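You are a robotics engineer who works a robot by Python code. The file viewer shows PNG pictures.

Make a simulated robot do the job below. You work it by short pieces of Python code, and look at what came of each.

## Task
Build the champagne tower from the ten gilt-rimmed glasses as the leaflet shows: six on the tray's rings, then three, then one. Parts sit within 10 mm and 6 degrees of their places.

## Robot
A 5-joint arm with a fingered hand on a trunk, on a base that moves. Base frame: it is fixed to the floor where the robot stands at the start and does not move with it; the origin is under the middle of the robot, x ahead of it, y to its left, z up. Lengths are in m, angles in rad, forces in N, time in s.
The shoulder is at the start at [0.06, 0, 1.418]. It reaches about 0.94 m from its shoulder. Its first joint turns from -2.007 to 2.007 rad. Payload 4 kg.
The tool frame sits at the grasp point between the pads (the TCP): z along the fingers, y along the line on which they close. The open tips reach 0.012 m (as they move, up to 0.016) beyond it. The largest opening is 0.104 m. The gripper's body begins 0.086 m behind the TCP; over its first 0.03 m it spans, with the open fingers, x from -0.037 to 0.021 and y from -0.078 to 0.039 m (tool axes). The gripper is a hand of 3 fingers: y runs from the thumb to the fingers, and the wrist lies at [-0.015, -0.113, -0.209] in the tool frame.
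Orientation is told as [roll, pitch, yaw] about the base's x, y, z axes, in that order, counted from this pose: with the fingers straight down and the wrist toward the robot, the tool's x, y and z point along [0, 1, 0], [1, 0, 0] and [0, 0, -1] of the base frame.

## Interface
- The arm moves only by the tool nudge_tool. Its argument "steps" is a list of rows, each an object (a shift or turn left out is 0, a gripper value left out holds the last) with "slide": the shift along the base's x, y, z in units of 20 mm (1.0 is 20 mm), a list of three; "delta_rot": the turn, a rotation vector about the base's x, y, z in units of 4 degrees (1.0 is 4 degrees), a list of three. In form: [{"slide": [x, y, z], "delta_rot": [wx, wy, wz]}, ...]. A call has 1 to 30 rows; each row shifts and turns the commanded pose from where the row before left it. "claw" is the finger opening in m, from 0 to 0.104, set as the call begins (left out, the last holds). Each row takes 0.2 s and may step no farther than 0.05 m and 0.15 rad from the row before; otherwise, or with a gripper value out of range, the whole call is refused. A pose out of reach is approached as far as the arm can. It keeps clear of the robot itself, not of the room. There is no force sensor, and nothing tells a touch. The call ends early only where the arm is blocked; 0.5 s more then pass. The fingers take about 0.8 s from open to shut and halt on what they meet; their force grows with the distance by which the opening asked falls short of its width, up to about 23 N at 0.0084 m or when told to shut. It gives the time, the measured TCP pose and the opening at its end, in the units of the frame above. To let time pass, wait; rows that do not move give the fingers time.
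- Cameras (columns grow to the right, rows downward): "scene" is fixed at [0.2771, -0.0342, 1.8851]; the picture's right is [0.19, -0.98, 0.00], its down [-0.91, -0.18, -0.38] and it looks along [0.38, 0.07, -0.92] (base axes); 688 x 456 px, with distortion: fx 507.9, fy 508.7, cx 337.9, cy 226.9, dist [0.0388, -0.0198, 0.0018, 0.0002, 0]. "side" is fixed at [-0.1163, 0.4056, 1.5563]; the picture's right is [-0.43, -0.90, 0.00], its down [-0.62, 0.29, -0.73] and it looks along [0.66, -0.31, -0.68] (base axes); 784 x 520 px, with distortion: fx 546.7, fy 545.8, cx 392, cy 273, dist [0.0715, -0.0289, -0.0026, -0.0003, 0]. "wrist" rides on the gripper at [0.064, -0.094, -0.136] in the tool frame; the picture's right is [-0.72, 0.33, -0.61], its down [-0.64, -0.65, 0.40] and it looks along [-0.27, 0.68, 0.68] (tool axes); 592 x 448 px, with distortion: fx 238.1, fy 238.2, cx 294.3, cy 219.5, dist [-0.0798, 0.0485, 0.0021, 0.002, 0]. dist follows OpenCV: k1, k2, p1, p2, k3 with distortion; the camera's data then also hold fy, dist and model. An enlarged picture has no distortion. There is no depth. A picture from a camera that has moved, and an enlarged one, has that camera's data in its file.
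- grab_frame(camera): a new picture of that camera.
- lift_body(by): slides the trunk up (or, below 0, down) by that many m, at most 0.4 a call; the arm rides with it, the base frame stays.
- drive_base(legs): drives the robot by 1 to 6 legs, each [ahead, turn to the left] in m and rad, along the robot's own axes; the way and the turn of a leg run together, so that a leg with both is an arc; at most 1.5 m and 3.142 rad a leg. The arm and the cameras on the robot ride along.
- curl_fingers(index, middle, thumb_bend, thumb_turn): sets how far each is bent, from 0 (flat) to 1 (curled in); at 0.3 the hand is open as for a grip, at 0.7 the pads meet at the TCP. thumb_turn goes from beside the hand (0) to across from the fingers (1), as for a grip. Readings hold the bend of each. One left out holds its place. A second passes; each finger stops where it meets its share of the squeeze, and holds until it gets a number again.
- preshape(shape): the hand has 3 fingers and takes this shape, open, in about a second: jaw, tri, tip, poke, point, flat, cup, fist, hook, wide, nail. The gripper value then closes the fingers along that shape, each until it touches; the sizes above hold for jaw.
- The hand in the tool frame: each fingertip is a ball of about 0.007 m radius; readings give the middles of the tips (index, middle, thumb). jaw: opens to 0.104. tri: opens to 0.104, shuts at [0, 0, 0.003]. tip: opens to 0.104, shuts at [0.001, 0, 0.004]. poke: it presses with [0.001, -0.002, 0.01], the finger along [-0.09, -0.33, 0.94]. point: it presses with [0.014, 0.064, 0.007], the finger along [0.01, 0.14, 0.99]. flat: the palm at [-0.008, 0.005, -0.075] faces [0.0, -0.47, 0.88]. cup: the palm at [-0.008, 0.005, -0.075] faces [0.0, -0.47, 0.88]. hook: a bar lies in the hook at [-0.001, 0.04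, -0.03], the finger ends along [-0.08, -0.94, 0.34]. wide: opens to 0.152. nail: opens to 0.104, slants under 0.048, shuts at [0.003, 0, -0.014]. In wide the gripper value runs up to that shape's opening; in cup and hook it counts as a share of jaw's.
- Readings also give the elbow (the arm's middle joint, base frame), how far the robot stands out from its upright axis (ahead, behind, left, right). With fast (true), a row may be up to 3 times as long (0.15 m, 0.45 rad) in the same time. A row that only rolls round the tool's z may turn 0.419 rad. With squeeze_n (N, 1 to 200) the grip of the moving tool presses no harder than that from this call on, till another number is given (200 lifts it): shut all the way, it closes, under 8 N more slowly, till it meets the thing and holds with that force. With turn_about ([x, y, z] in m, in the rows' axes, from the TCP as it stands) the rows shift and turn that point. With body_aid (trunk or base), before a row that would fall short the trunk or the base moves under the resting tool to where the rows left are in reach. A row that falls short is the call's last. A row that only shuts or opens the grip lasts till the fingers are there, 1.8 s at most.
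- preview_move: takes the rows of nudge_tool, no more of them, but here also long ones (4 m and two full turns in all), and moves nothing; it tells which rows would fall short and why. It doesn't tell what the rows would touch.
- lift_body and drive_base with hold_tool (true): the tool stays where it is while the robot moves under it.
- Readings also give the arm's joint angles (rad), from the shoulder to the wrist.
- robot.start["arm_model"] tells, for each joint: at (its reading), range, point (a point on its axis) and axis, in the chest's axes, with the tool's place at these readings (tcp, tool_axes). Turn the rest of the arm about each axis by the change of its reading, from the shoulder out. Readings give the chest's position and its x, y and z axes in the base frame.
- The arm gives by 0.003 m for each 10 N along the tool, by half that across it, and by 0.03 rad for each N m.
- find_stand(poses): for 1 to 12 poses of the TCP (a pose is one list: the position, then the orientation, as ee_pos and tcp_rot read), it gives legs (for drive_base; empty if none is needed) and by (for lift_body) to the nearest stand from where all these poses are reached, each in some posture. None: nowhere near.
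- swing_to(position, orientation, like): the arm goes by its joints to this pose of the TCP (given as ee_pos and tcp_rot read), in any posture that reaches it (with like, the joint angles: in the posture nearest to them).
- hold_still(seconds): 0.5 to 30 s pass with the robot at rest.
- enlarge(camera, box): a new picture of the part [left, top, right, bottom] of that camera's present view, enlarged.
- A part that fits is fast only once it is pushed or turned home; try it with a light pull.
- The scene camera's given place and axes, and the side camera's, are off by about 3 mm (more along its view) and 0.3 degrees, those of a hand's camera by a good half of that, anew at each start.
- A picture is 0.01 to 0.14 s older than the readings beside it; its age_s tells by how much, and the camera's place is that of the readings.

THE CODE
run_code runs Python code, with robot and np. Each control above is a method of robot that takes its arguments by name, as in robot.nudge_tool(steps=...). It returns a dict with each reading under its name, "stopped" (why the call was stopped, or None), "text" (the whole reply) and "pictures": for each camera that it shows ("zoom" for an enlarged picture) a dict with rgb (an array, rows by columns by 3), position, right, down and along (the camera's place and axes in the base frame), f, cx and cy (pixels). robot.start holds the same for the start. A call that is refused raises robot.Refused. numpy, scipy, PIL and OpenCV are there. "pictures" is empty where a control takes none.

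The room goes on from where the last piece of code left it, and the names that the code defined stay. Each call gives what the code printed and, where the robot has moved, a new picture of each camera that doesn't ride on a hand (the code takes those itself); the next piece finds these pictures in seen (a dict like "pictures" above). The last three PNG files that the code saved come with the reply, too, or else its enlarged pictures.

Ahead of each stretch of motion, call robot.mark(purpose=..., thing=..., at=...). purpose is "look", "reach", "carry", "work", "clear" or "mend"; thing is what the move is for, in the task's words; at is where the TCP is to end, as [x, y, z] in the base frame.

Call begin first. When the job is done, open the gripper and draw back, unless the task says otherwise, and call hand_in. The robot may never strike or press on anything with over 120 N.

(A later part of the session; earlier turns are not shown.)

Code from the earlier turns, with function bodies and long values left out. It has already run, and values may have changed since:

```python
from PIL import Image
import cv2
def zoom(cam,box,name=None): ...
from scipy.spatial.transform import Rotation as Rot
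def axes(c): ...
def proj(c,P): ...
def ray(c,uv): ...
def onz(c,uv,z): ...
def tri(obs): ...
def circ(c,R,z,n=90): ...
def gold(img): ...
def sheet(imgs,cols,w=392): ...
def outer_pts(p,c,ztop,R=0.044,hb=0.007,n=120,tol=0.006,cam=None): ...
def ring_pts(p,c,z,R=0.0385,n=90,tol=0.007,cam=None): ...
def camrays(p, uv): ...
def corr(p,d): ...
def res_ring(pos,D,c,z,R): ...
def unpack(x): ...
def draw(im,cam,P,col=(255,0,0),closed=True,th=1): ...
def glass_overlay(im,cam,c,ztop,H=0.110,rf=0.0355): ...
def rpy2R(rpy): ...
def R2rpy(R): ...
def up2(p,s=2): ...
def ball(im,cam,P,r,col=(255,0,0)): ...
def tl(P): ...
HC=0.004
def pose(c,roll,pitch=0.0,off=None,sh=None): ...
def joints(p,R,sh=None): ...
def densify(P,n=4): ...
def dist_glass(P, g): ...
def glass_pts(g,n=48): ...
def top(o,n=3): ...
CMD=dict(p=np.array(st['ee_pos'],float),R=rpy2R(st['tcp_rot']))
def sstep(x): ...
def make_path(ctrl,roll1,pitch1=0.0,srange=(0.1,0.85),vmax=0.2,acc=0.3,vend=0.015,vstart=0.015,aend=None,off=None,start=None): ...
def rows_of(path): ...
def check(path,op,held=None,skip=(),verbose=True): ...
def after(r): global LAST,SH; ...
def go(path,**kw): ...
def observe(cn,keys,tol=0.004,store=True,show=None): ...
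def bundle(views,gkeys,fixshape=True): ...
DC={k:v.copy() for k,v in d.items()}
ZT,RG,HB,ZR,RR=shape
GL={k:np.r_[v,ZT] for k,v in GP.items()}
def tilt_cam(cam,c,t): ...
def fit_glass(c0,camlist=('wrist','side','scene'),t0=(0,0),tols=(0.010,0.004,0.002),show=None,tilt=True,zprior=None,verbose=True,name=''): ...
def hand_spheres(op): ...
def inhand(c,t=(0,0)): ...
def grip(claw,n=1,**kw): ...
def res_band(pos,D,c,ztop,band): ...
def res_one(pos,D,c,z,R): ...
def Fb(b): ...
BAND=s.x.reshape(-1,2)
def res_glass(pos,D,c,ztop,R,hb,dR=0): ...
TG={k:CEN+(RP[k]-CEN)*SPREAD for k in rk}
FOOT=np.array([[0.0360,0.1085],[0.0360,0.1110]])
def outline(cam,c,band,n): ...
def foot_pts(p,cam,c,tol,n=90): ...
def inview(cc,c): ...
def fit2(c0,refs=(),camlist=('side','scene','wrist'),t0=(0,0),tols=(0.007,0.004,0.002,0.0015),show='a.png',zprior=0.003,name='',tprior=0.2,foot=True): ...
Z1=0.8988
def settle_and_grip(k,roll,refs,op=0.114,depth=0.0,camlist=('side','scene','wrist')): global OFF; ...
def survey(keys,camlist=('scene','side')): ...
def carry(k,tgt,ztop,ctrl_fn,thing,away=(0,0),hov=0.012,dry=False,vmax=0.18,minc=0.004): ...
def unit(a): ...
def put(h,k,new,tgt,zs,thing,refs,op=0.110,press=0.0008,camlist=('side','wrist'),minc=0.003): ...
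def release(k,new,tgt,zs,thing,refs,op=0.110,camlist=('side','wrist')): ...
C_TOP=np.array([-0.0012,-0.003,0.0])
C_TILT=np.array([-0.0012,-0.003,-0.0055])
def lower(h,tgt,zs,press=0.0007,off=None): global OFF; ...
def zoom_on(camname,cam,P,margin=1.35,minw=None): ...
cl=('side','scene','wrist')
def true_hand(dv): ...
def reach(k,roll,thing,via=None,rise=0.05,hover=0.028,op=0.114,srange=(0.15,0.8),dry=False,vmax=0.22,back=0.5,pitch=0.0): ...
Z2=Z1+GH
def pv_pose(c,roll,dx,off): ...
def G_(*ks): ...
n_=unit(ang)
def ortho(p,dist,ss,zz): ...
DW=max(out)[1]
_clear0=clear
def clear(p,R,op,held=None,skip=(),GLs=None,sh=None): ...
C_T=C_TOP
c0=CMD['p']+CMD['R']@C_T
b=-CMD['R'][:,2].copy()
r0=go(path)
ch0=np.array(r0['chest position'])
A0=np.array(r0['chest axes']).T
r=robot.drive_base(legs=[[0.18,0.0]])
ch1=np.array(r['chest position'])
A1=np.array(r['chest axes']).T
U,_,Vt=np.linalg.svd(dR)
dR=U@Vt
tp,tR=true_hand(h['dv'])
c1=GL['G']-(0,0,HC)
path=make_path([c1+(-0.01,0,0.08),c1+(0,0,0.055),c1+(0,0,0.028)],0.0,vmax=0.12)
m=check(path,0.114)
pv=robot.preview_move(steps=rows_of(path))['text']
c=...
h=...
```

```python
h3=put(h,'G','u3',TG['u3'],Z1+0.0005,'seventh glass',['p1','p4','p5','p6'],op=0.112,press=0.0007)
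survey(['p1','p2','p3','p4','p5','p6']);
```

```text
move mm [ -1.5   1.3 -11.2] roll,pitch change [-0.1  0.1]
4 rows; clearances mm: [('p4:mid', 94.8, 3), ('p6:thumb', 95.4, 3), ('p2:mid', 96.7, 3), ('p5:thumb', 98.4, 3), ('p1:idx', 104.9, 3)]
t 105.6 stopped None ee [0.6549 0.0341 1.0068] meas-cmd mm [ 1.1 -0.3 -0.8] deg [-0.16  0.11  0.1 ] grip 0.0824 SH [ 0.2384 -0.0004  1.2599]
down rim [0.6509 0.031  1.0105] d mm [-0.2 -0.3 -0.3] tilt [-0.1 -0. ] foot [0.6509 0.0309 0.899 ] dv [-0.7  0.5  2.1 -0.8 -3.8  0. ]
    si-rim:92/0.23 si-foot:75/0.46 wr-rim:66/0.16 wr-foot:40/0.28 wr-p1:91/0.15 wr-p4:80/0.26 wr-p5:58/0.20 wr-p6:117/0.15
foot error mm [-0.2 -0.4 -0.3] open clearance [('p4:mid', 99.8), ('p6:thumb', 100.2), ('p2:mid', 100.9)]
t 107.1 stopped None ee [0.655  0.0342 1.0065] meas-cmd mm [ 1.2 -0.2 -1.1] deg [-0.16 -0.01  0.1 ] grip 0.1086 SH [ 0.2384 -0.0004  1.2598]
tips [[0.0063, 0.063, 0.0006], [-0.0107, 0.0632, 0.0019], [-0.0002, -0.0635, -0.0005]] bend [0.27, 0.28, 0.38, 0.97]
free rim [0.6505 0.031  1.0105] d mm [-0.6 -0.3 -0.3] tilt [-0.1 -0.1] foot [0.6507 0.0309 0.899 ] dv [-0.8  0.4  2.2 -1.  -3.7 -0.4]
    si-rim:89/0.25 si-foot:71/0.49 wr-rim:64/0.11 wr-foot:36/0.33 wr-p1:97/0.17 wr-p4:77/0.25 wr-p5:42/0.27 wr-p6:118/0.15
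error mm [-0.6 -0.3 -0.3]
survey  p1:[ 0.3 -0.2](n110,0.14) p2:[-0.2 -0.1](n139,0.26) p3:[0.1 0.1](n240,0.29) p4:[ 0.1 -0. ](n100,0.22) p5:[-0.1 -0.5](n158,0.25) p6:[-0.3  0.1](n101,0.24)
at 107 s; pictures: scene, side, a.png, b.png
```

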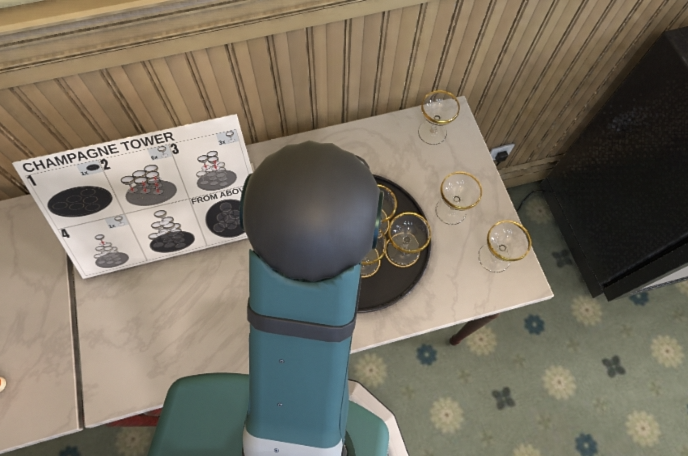

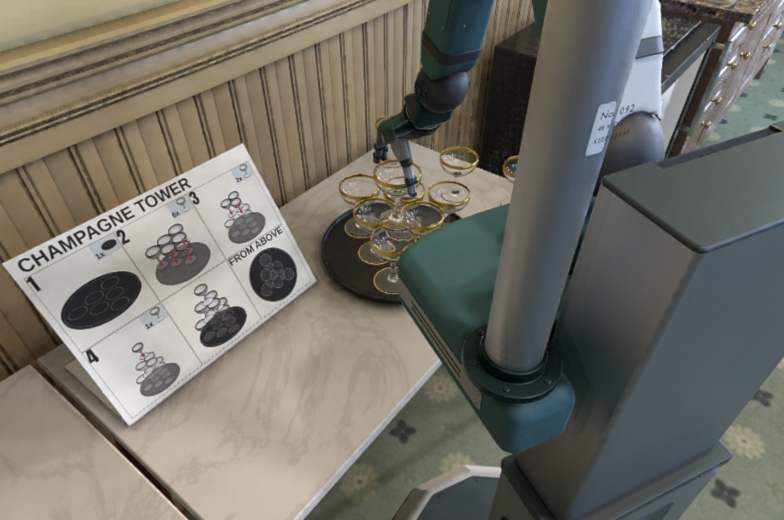

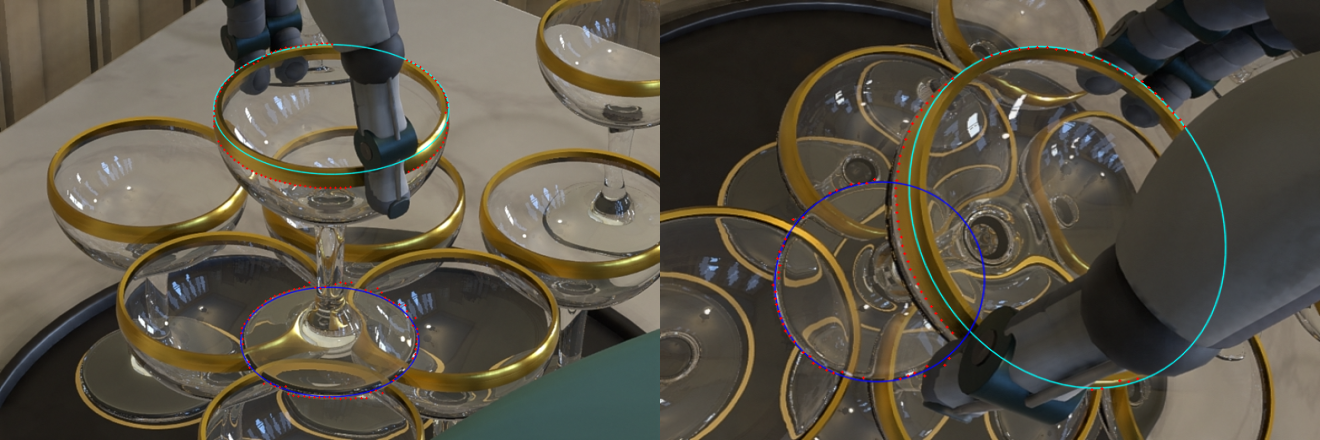

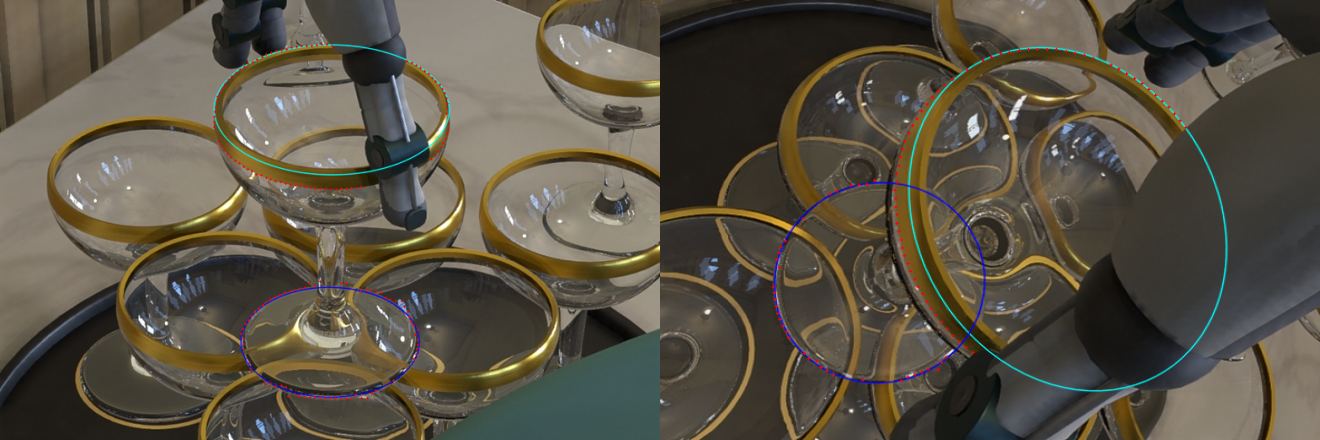

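```python
Z2=1.0105; GL['u3'][2]=Z2
C_T=C_TILT
if reach('H',-37,'eighth glass',hover=0.035,via=[(0.78,-0.03,1.085),(0.95,-0.11,1.03)],srange=(0.15,0.7)):
    h=settle_and_grip('H',-37,['p1','p2','I'])
survey(['p1','p4','p6','u3'],camlist=('scene','side'));
```

```text
19 rows; clearances mm: [('u3:thumb', 9.3, 0), ('H:thumb', 23.4, 18), ('H:idx', 28.7, 17), ('wall', 50.1, 18), ('p2:cam', 98.3, 18)]
every row is in reach

t 111.3 stopped None ee [ 1.0255 -0.1376  0.9169] meas-cmd mm [ 1.3 -1.7 -0.6] deg [-0.25  0.06  0.18] grip 0.1085 SH [ 0.2385 -0.0006  1.2598]
check H rim [ 1.0207 -0.1356  0.8913] d mm [ 0.2 -0.2 -0.4] tilt [-0.1  0. ] foot [ 1.0206 -0.1357  0.7798] dv [-0.4 -1.1 -1.5  0.5 -1.6 -0.3]
    si-rim:104/0.17 si-foot:47/0.63 sc-rim:36/0.17 sc-foot:28/0.12 wr-rim:117/0.13 wr-foot:86/0.19
5 rows; clearances mm: [('H:thumb', 5.3, 4), ('wall', 50.1, 0), ('p2:cam', 73.4, 4), ('p1:cam', 81.7, 4), ('I:cam', 99.0, 4)]
t 112.8 stopped None ee [ 1.0248 -0.1366  0.8815] meas-cmd mm [ 0.6 -0.7 -1. ] deg [-0.25  0.06  0.16] grip 0.1085 SH [ 0.2384 -0.0005  1.2598]
t 113.9 stopped None ee [ 1.0246 -0.1368  0.8817] meas-cmd mm [ 0.4 -0.9 -0.8] deg [-0.25  0.06  0.16] grip 0.0828 SH [ 0.2383 -0.0006  1.2599]
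tips [[0.005, 0.0464, 0.0044], [-0.0114, 0.047, 0.0037], [0.0006, -0.0496, 0.0032]] bend [0.39, 0.39, 0.38, 0.98]
gripped rim [ 1.0209 -0.1351  0.8908] d mm [ 0.4  0.2 -0.8] tilt [-0.1  0.2] foot [ 1.0205 -0.1353  0.7793] dv [-1.7 -1.4 -2.4  0.3 -1.7 -0.5]
    si-rim:67/0.19 si-foot:49/0.49 sc-rim:54/0.18 sc-foot:25/0.28 wr-rim:68/0.14 wr-foot:82/0.25
OFF [-0.7211 -2.5285 -4.8758]
survey  p1:[-0.   0.2](n216,0.25) p4:[-0.2  0.4](n193,0.46) p6:[-0.7  0.3](n189,0.30) u3:[-0.   0.2](n187,0.31)
at 114 s; pictures: scene, side, a.png, b.png
```

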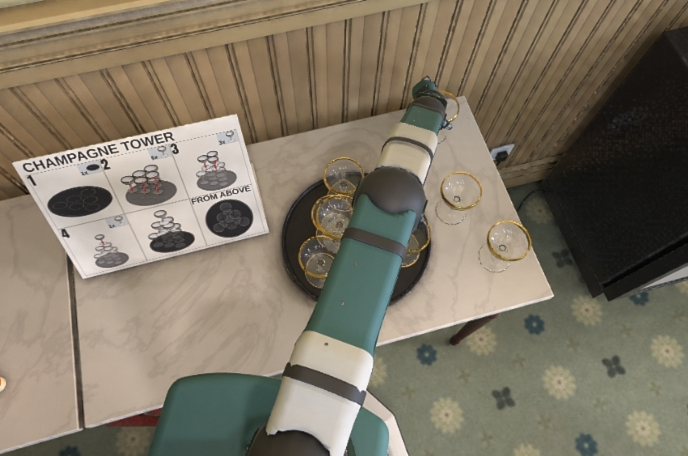

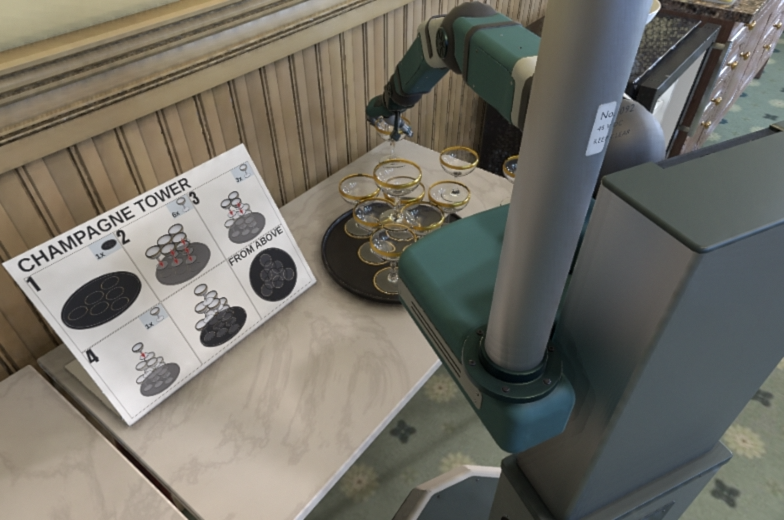

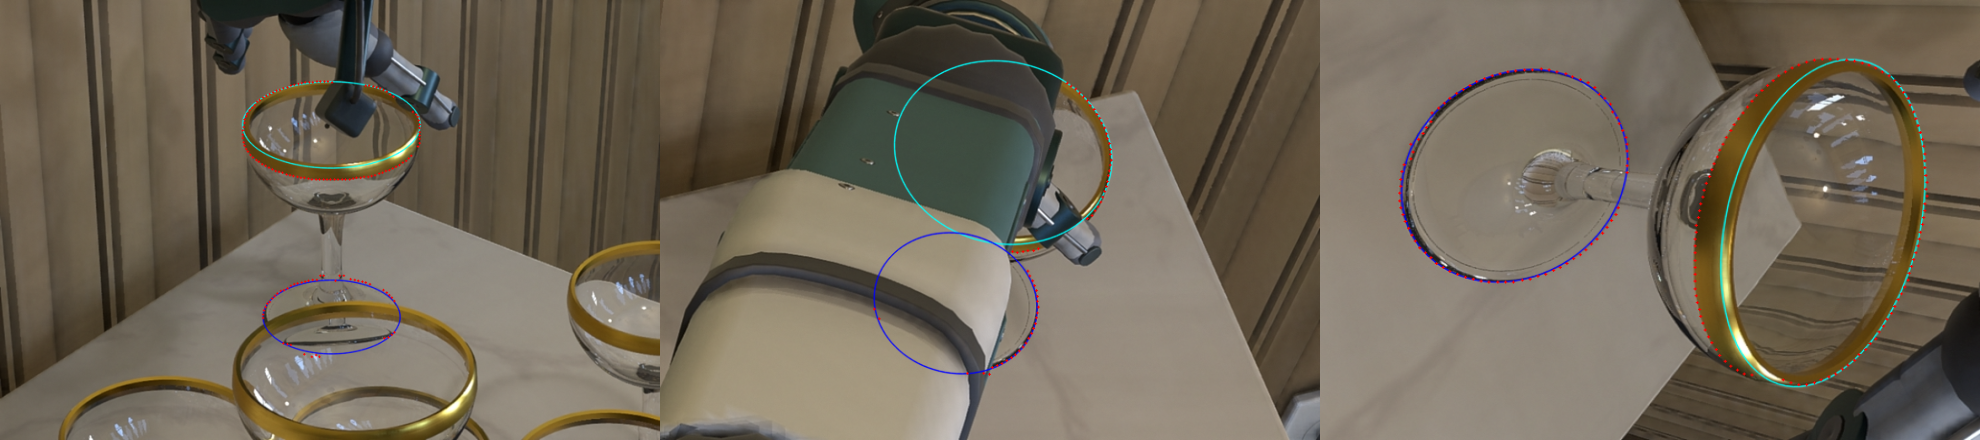

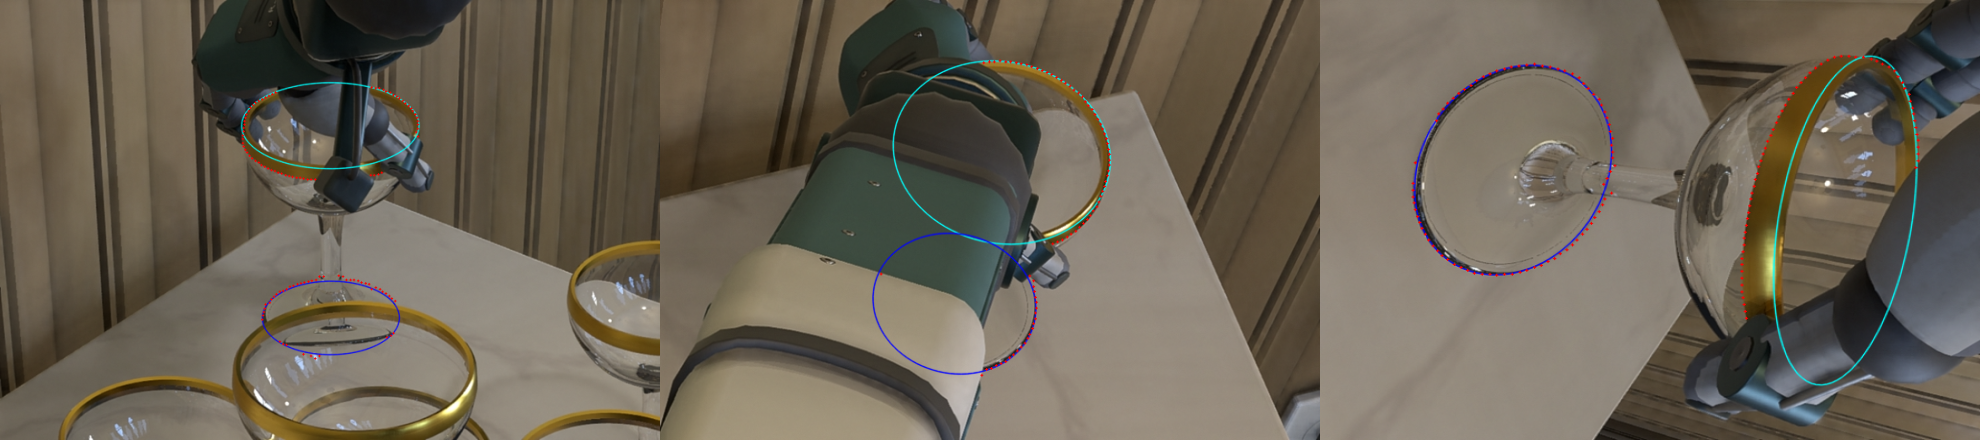

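```python
c=carry('H',TG['u1'],Z2,lambda c0,c1:[c0+(0,0,0.04),c0+(-0.01,0,0.11),c0+(-0.05,0.015,0.17),(0.86,-0.02,1.06),c1+(0.03,0.0,0.028),c1+(0.008,0,0.012)],'eighth glass to the second tier',away=(0.007,0.001),hov=0.015)
if c is not None:
    h=fit2(c,refs=['p1','p2','p4','p3','u3','p5'],name='held',tols=(0.01,0.006,0.004,0.002,0.0015)); print('target',TG['u1'],Z1)
```

```text
18 rows; clearances mm: [('p1:held', 15.5, 17), ('p2:held', 15.5, 17), ('u3:held', 15.7, 17), ('p4:held', 15.7, 17), ('u3:thumb', 22.8, 17)]
every row is in reach
t 118.0 stopped None ee [0.7574 0.0265 1.0152] meas-cmd mm [ 0.9 -0.  -2. ] deg [-0.33  0.16  0.05] grip 0.0821 SH [ 0.2385 -0.0004  1.2598]
[[0.005, 0.0464, 0.0044], [-0.011, 0.0457, 0.0041], [0.0011, -0.0478, 0.0035]]
held rim [0.7547 0.0271 1.0247] d mm [ 1.6  0.6 -0.8] tilt [-0.6 -0.4] foot [0.7555 0.0259 0.9132] dv [-0.1 -0.7 -0.   0.8 -1.6  0.4]
    si-rim:53/0.22 si-foot:72/0.71 sc-rim:18/1.07 wr-rim:67/0.16 wr-foot:60/0.74 wr-p1:45/0.24 wr-p2:58/0.28 wr-p4:48/0.41 wr-u3:59/0.20
target [0.7461 0.0255] 0.8988
at 118 s; pictures: scene, side, a.png
```

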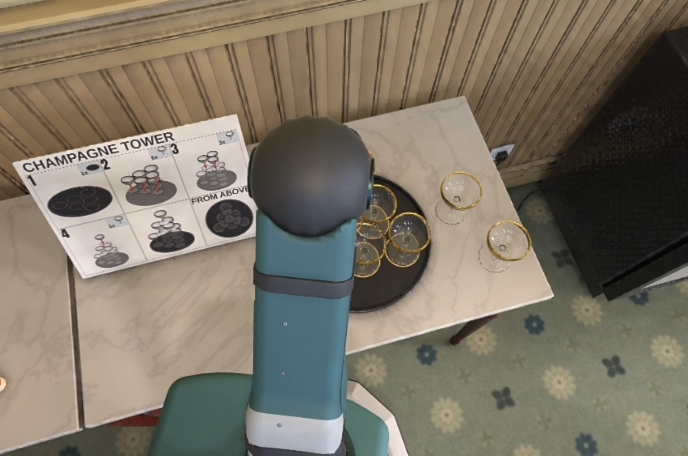

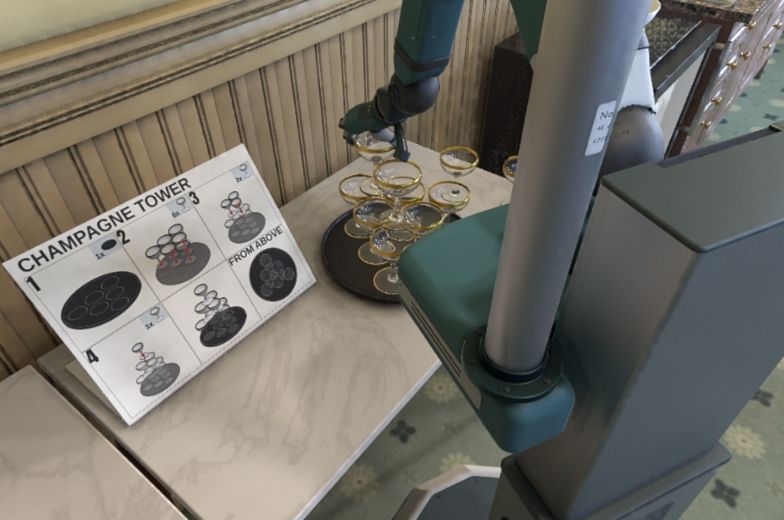

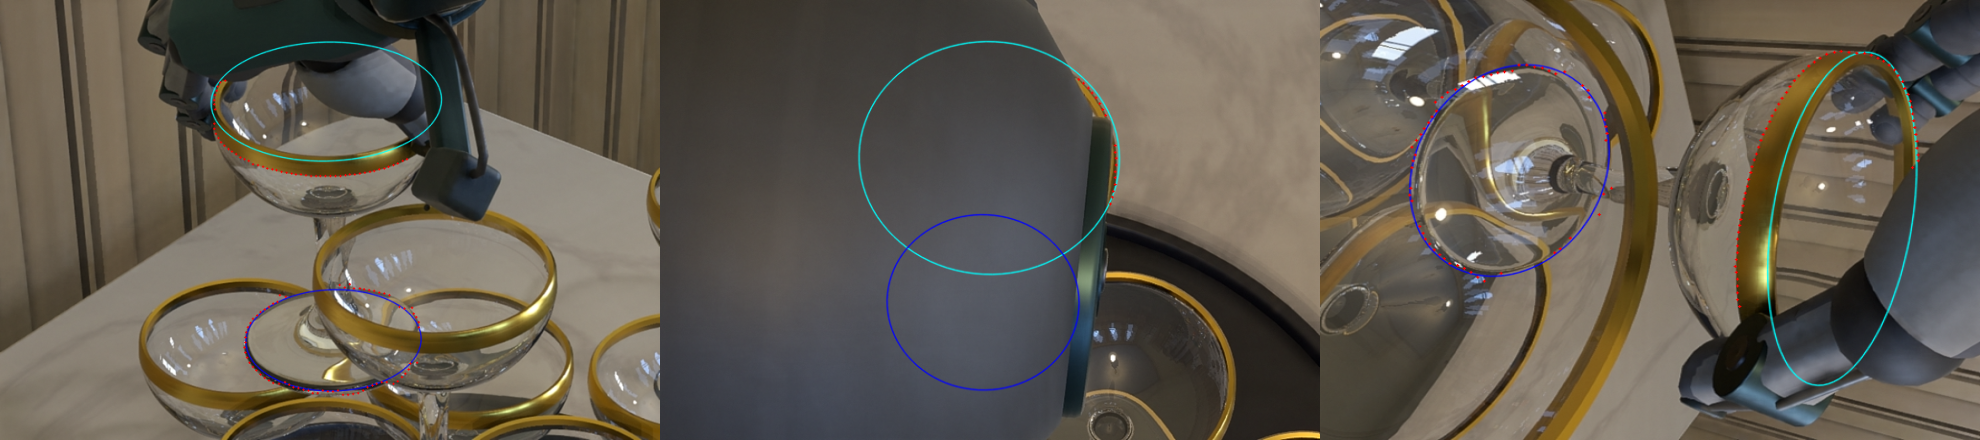

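```python
ha=fit2(h['c'],refs=['u3'],name='rim only',tols=(0.004,0.002,0.0015),foot=False,show=None)
hb_=fit2(h['c'],refs=['u3'],name='side+wrist',tols=(0.004,0.002,0.0015),foot=False,show=None,camlist=('side','wrist'))
tp,tR=true_hand(ha['dv']); print('true-cmd',(tp-CMD['p'])*1000, 'in tool',(ha['c']-HC*ha['up']-tp)@tR*1000)
for hh_ in (h,ha):
    tp,tR=true_hand(hh_['dv']); ct=(hh_['c']-HC*hh_['up']-tp)@tR
    p,R=pose(np.r_[TG['u1'],Z2-HC],np.radians(-37),off=ct); print([top(clear(p,R,op,skip=('H',)),2) for op in (0.08,0.095,0.11)])
observe('wrist',['u3'],store=False,show='a.png');
p=corr(zoom('scene',[330,140,420,210]),DC['scene']); im,q=up2(p); draw(im,q,circ(h['c'],RG,h['c'][2]),(0,255,255)); Image.fromarray(im).save('b.png')
```

```text
rim only rim [0.7529 0.0273 1.0254] d mm [-1.8  0.2  0.7] tilt [-0.4  0.1] foot [0.7526 0.0266 0.9139] dv [-0.3 -0.8  0.7  1.4 -0.7 -0.7]
    si-rim:54/0.11 sc-rim:17/0.25 wr-rim:66/0.12 wr-u3:57/0.13
side+wrist rim [0.7535 0.0269 1.0252] d mm [-1.1 -0.2  0.4] tilt [-0.6 -0.1] foot [0.7537 0.0257 0.9137] dv [-0.3 -0.7  0.8  0.7 -0.8 -0.1]
    si-rim:54/0.12 wr-rim:66/0.13 wr-u3:57/0.13
true-cmd [ 1.3841  0.9815 -2.6625] in tool [-1.5179 -3.8693 -7.4855]
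[[('u3:thumb', 8.2), ('p2:thumb', 88.9)], [('u3:thumb', 6.9), ('p2:thumb', 89.7)], [('u3:thumb', 6.0), ('p1:idx', 91.3)]]
[[('u3:thumb', 9.3), ('p2:thumb', 88.2)], [('u3:thumb', 8.2), ('p2:thumb', 88.9)], [('u3:thumb', 7.0), ('p1:idx', 90.5)]]
at 118 s; pictures: a.png, b.png
```

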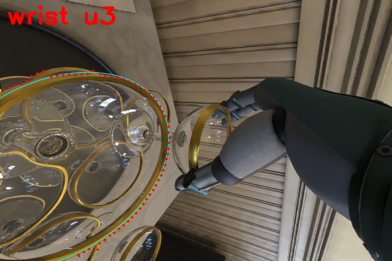

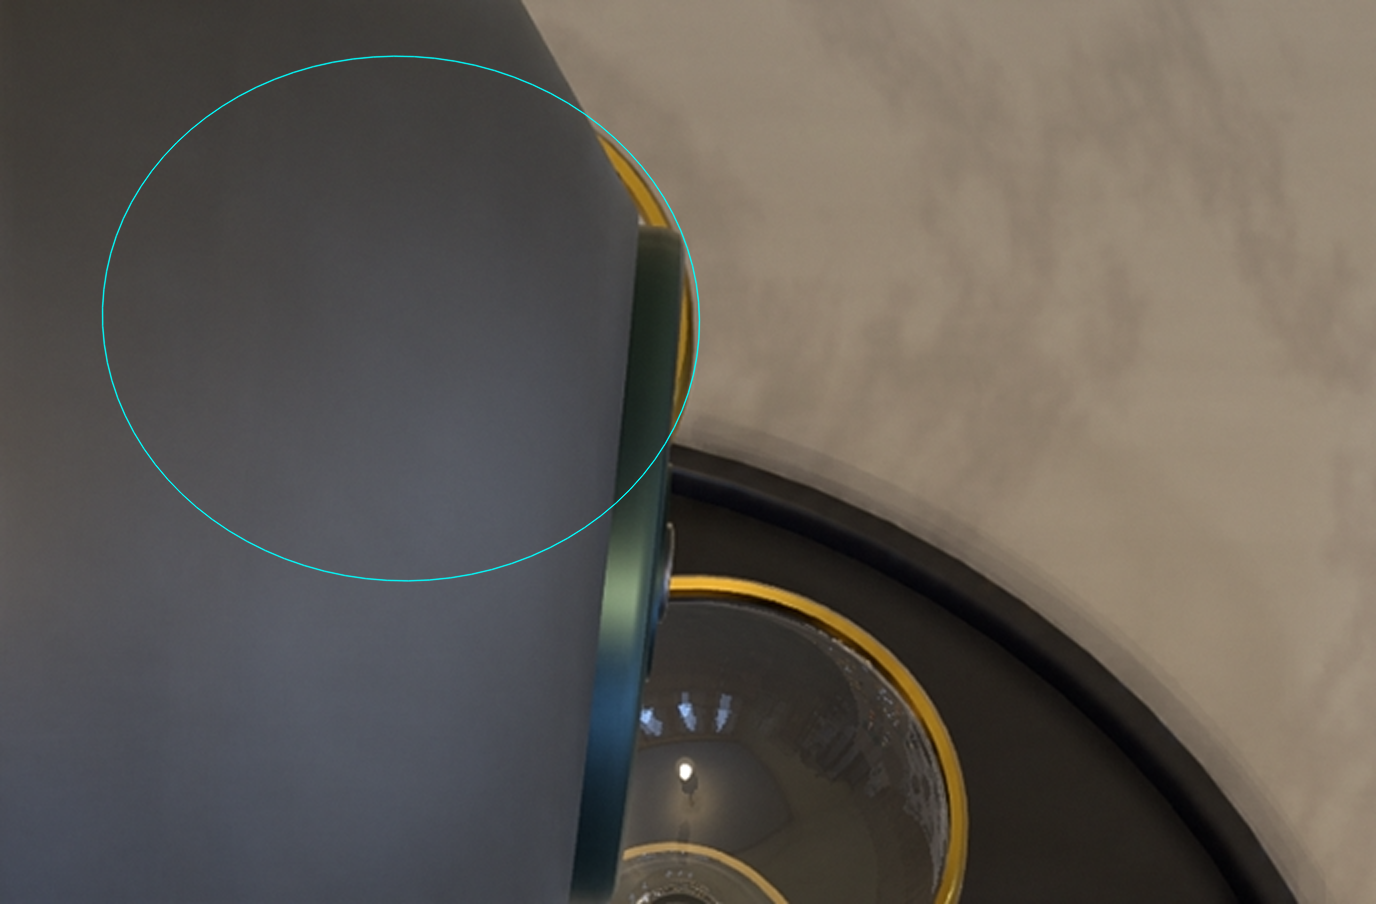

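```python
_fit2=fit2
def fit2(*a,**k):
    k.setdefault('foot',False); return _fit2(*a,**k)
h3=put(ha,'H','u1',TG['u1'],Z1+0.0002,'eighth glass',['u3'],op=0.111,press=0.0007,camlist=cl)
survey(['p1','p2','p3','p4','p5','p6','u3']);
```

```text
move mm [ -6.8  -1.8 -15.6] roll,pitch change [ 0.2 -0.4]
5 rows; clearances mm: [('u3:thumb', 9.0, 4), ('p2:thumb', 89.6, 4), ('p1:idx', 91.0, 4), ('p5:thumb', 91.6, 4), ('p4:thumb', 92.6, 4)]
t 119.1 stopped None ee [0.7509 0.025  1.0013] meas-cmd mm [ 1.2  0.2 -0.3] deg [-0.15 -0.19  0.01] grip 0.0821 SH [ 0.2384 -0.0004  1.2599]
down rim [0.7472 0.0249 1.0123] d mm [ 1.1 -0.6  1.8] tilt [-1.6  0.3] foot [0.7465 0.0218 0.9009] dv [-0.4 -1.2  1.1  0.6 -0.8  0.3]
    si-rim:51/0.26 wr-rim:58/0.20 wr-u3:71/0.17
foot error mm [ 0.4 -3.7  1.9] open clearance [('u3:thumb', 7.2), ('p2:thumb', 92.9), ('p1:idx', 93.1)]
NOT RELEASED
survey  p1:[ 0.3 -0.2](n106,0.17) p2:[-0.2 -0.1](n174,0.35) p3:[0.1 0.1](n240,0.28) p4:[ 0.2 -0. ](n104,0.39) p5:[-0.  -0.5](n182,0.26) p6:[-0.3  0.1](n100,0.24) u3:[ 0.3 -0.1](n107,0.15)
at 119 s; pictures: scene, side, a.png
```

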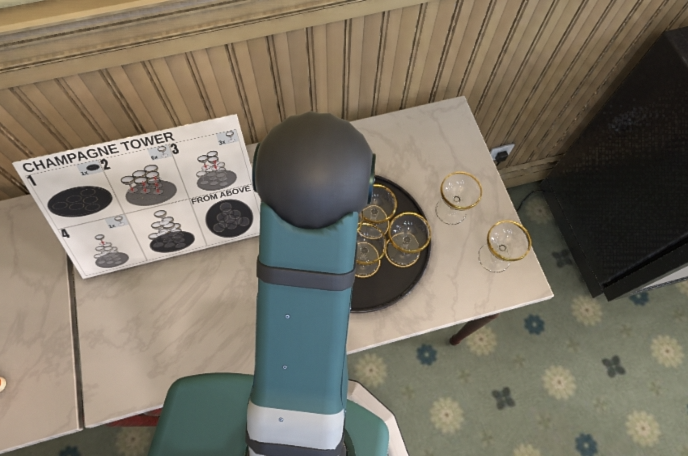

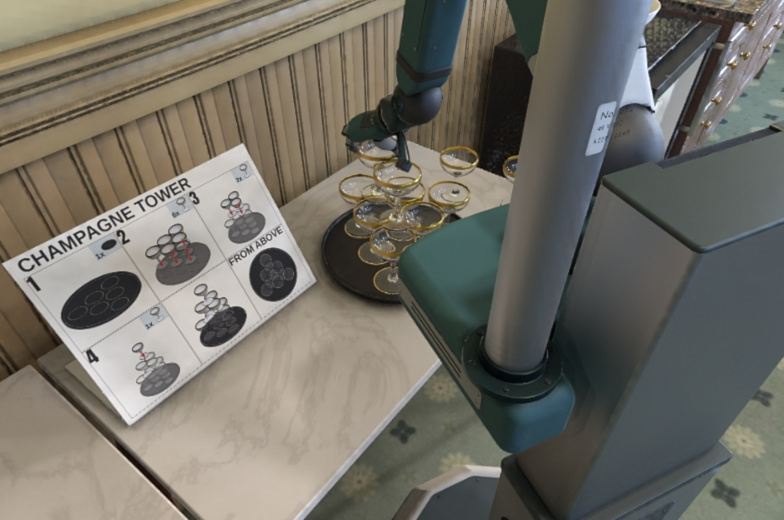

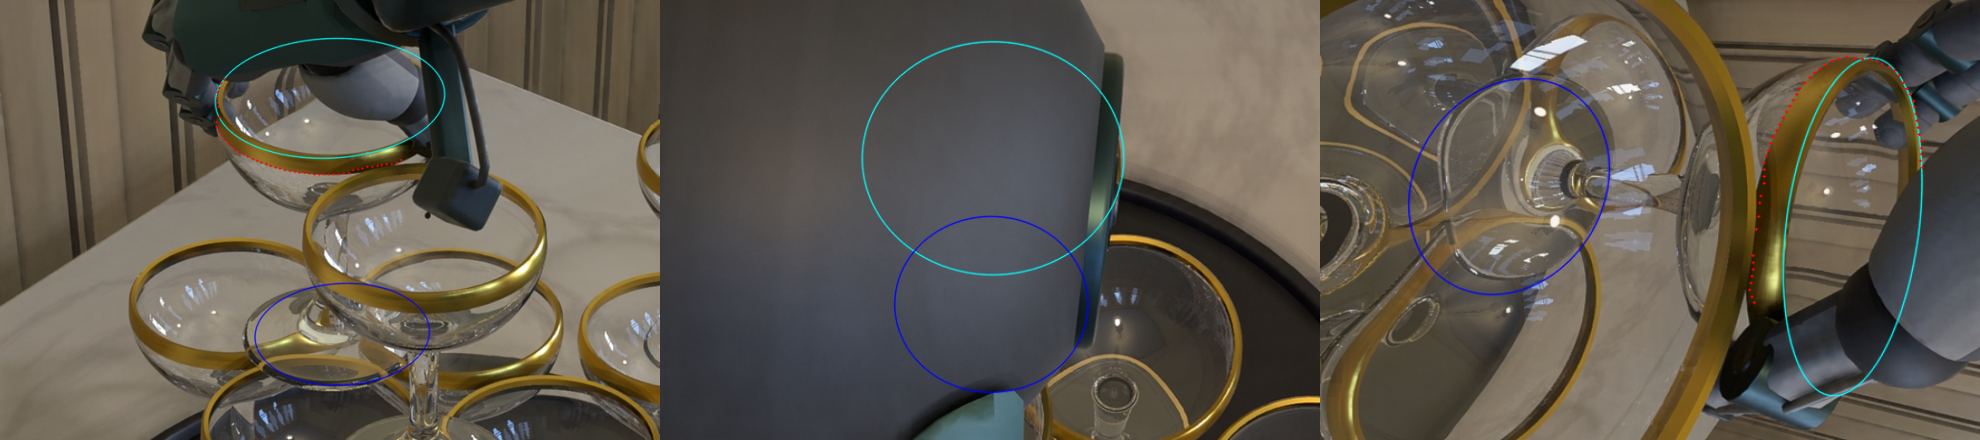

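```python
def overlay(cn,P,items,fn,margin=1.2,dv=None):
    d_=DC[cn]+(dv if dv is not None else 0)
    cam=corr(robot.grab_frame(camera=cn)['pictures'][cn],d_)
    p=corr(zoom_on(cn,cam,P,margin=margin),d_); im,q=up2(p)
    for c in items:
        for B,col in ((BAND,(0,255,255)),(FOOT,(255,0,0))):
            O,_=outline(q,np.array(c),B,70)
            for a in O: cv2.circle(im,(int(round(a[0])),int(round(a[1]))),1,col,-1)
    Image.fromarray(im).save(fn)
cu=np.r_[TG['u1'],Z2]
overlay('side',np.vstack([circ(cu,0.045,Z2),circ(cu,0.04,Z1)]),[cu],'a.png',1.1)
hs=_fit2(cu,camlist=('side',),tols=(0.002,0.0015,0.001),name='side only',show=None,zprior=0.001,foot=True)
hs=_fit2(cu,refs=['u3'],camlist=('side','wrist'),tols=(0.0015,0.001,0.001),name='tight',show=None,zprior=0.003,foot=False,tprior=0.005)
overlay('wrist',circ(cu,0.05,Z2),[cu],'b.png',1.2,dv=hs['dv'])
```

```text
side only rim [0.7484 0.0246 1.0105] d mm [ 2.4 -0.9 -0. ] tilt [0.1 1. ] foot [0.7464 0.0248 0.899 ] dv [0. 0. 0. 0. 0. 0.]
    si-rim:44/0.16 si-foot:53/0.39
tight rim [0.7478 0.0248 1.0112] d mm [ 1.7 -0.7  0.7] tilt [0. 0.] foot [0.7478 0.0248 0.8997] dv [-0.4 -1.2  1.1  0.6 -0.7  0.3]
    si-rim:40/0.15 wr-rim:40/0.12 wr-u3:72/0.19
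at 119 s; pictures: a.png, b.png
```

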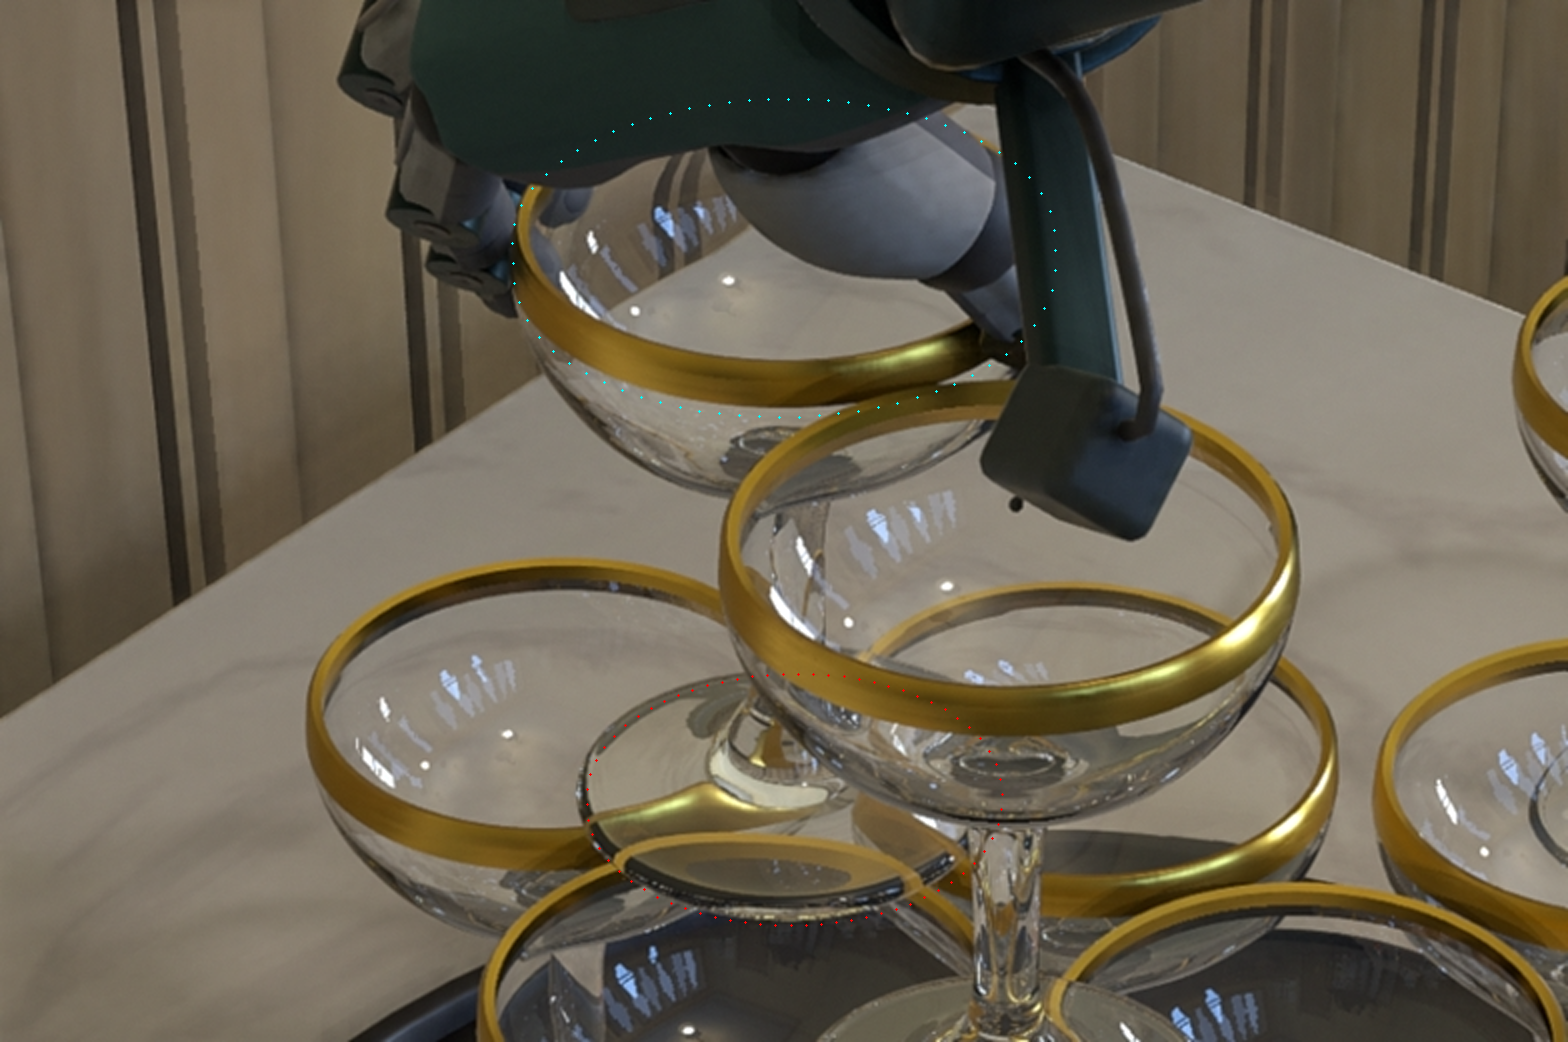

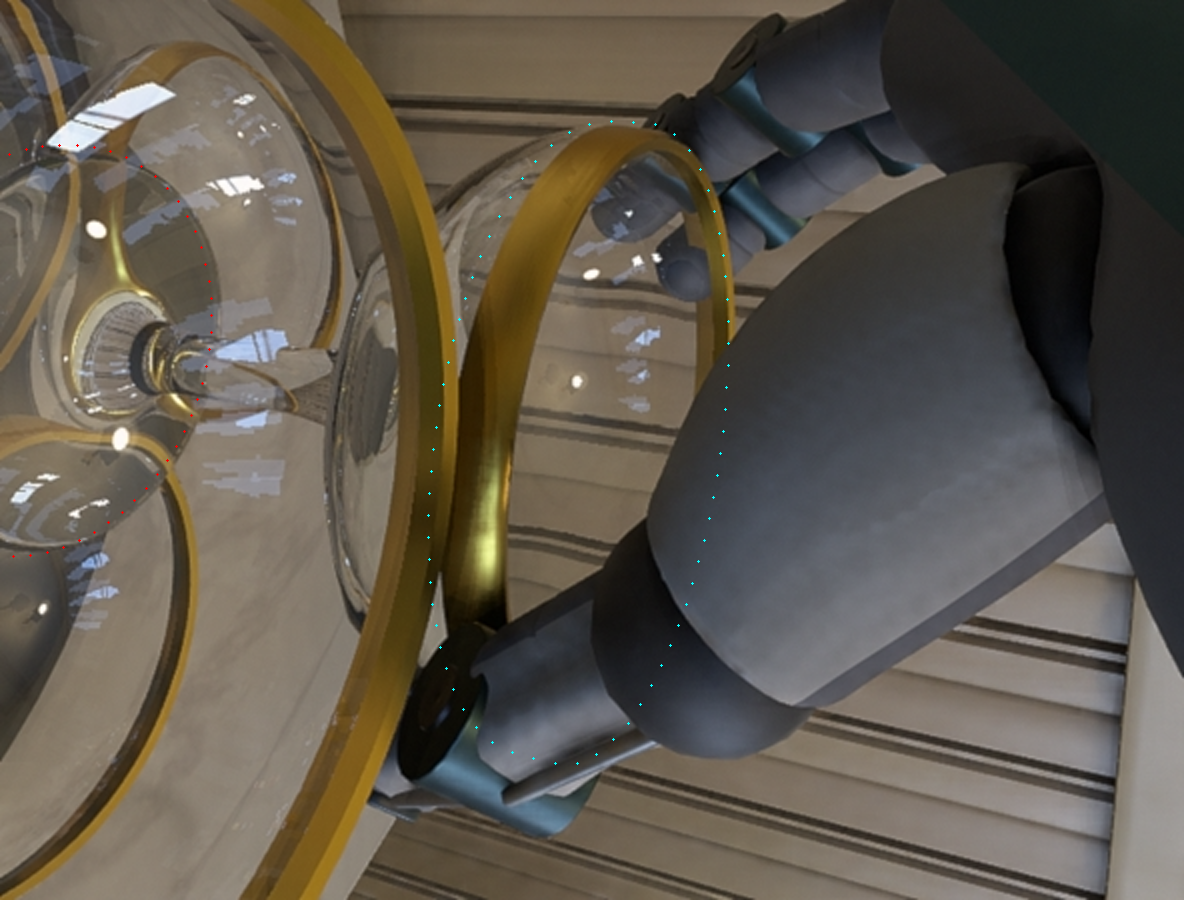

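```python
robot.mark(purpose='clear',thing='eighth glass',at=[float(v) for v in CMD['p']])
grip(0.110)
hs=_fit2(cu,camlist=('side',),tols=(0.002,0.0015,0.001),name='side only',show=None,zprior=0.0005,foot=True)
hw=_fit2(cu,refs=['u3'],camlist=('side','wrist'),tols=(0.0015,0.001,0.001),name='tight',show=None,zprior=0.003,foot=False,tprior=0.005)
overlay('side',np.vstack([circ(cu,0.045,Z2),circ(cu,0.04,Z1)]),[cu,GL['u3']],'a.png',1.1)
overlay('wrist',circ(cu,0.05,Z2),[cu],'b.png',1.2,dv=hw['dv'])
del GL['H']; GL['u1']=np.r_[hw['c'][:2],Z2]
```

```text
t 120.2 stopped None ee [0.7504 0.0246 1.0008] meas-cmd mm [ 0.7 -0.2 -0.8] deg [-0.15 -0.19  0.01] grip 0.1097 SH [ 0.2384 -0.0005  1.2598]
tips [[0.0055, 0.062, 0.0012], [-0.0113, 0.0622, 0.0019], [-0.0001, -0.0612, 0.0004]] bend [0.29, 0.28, 0.36, 0.98]
side only rim [0.7486 0.0257 1.0105] d mm [ 2.5  0.2 -0. ] tilt [-0.8  1.2] foot [0.7464 0.0242 0.899 ] dv [0. 0. 0. 0. 0. 0.]
    si-rim:48/0.14 si-foot:52/0.36
tight rim [0.7487 0.0259 1.0107] d mm [2.6 0.4 0.2] tilt [-0.  0.] foot [0.7487 0.0259 0.8992] dv [-1.  -1.4  2.   0.9 -0.8  0.6]
    si-rim:42/0.16 wr-rim:50/0.13 wr-u3:70/0.19
at 120 s; pictures: scene, side, a.png, b.png
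```

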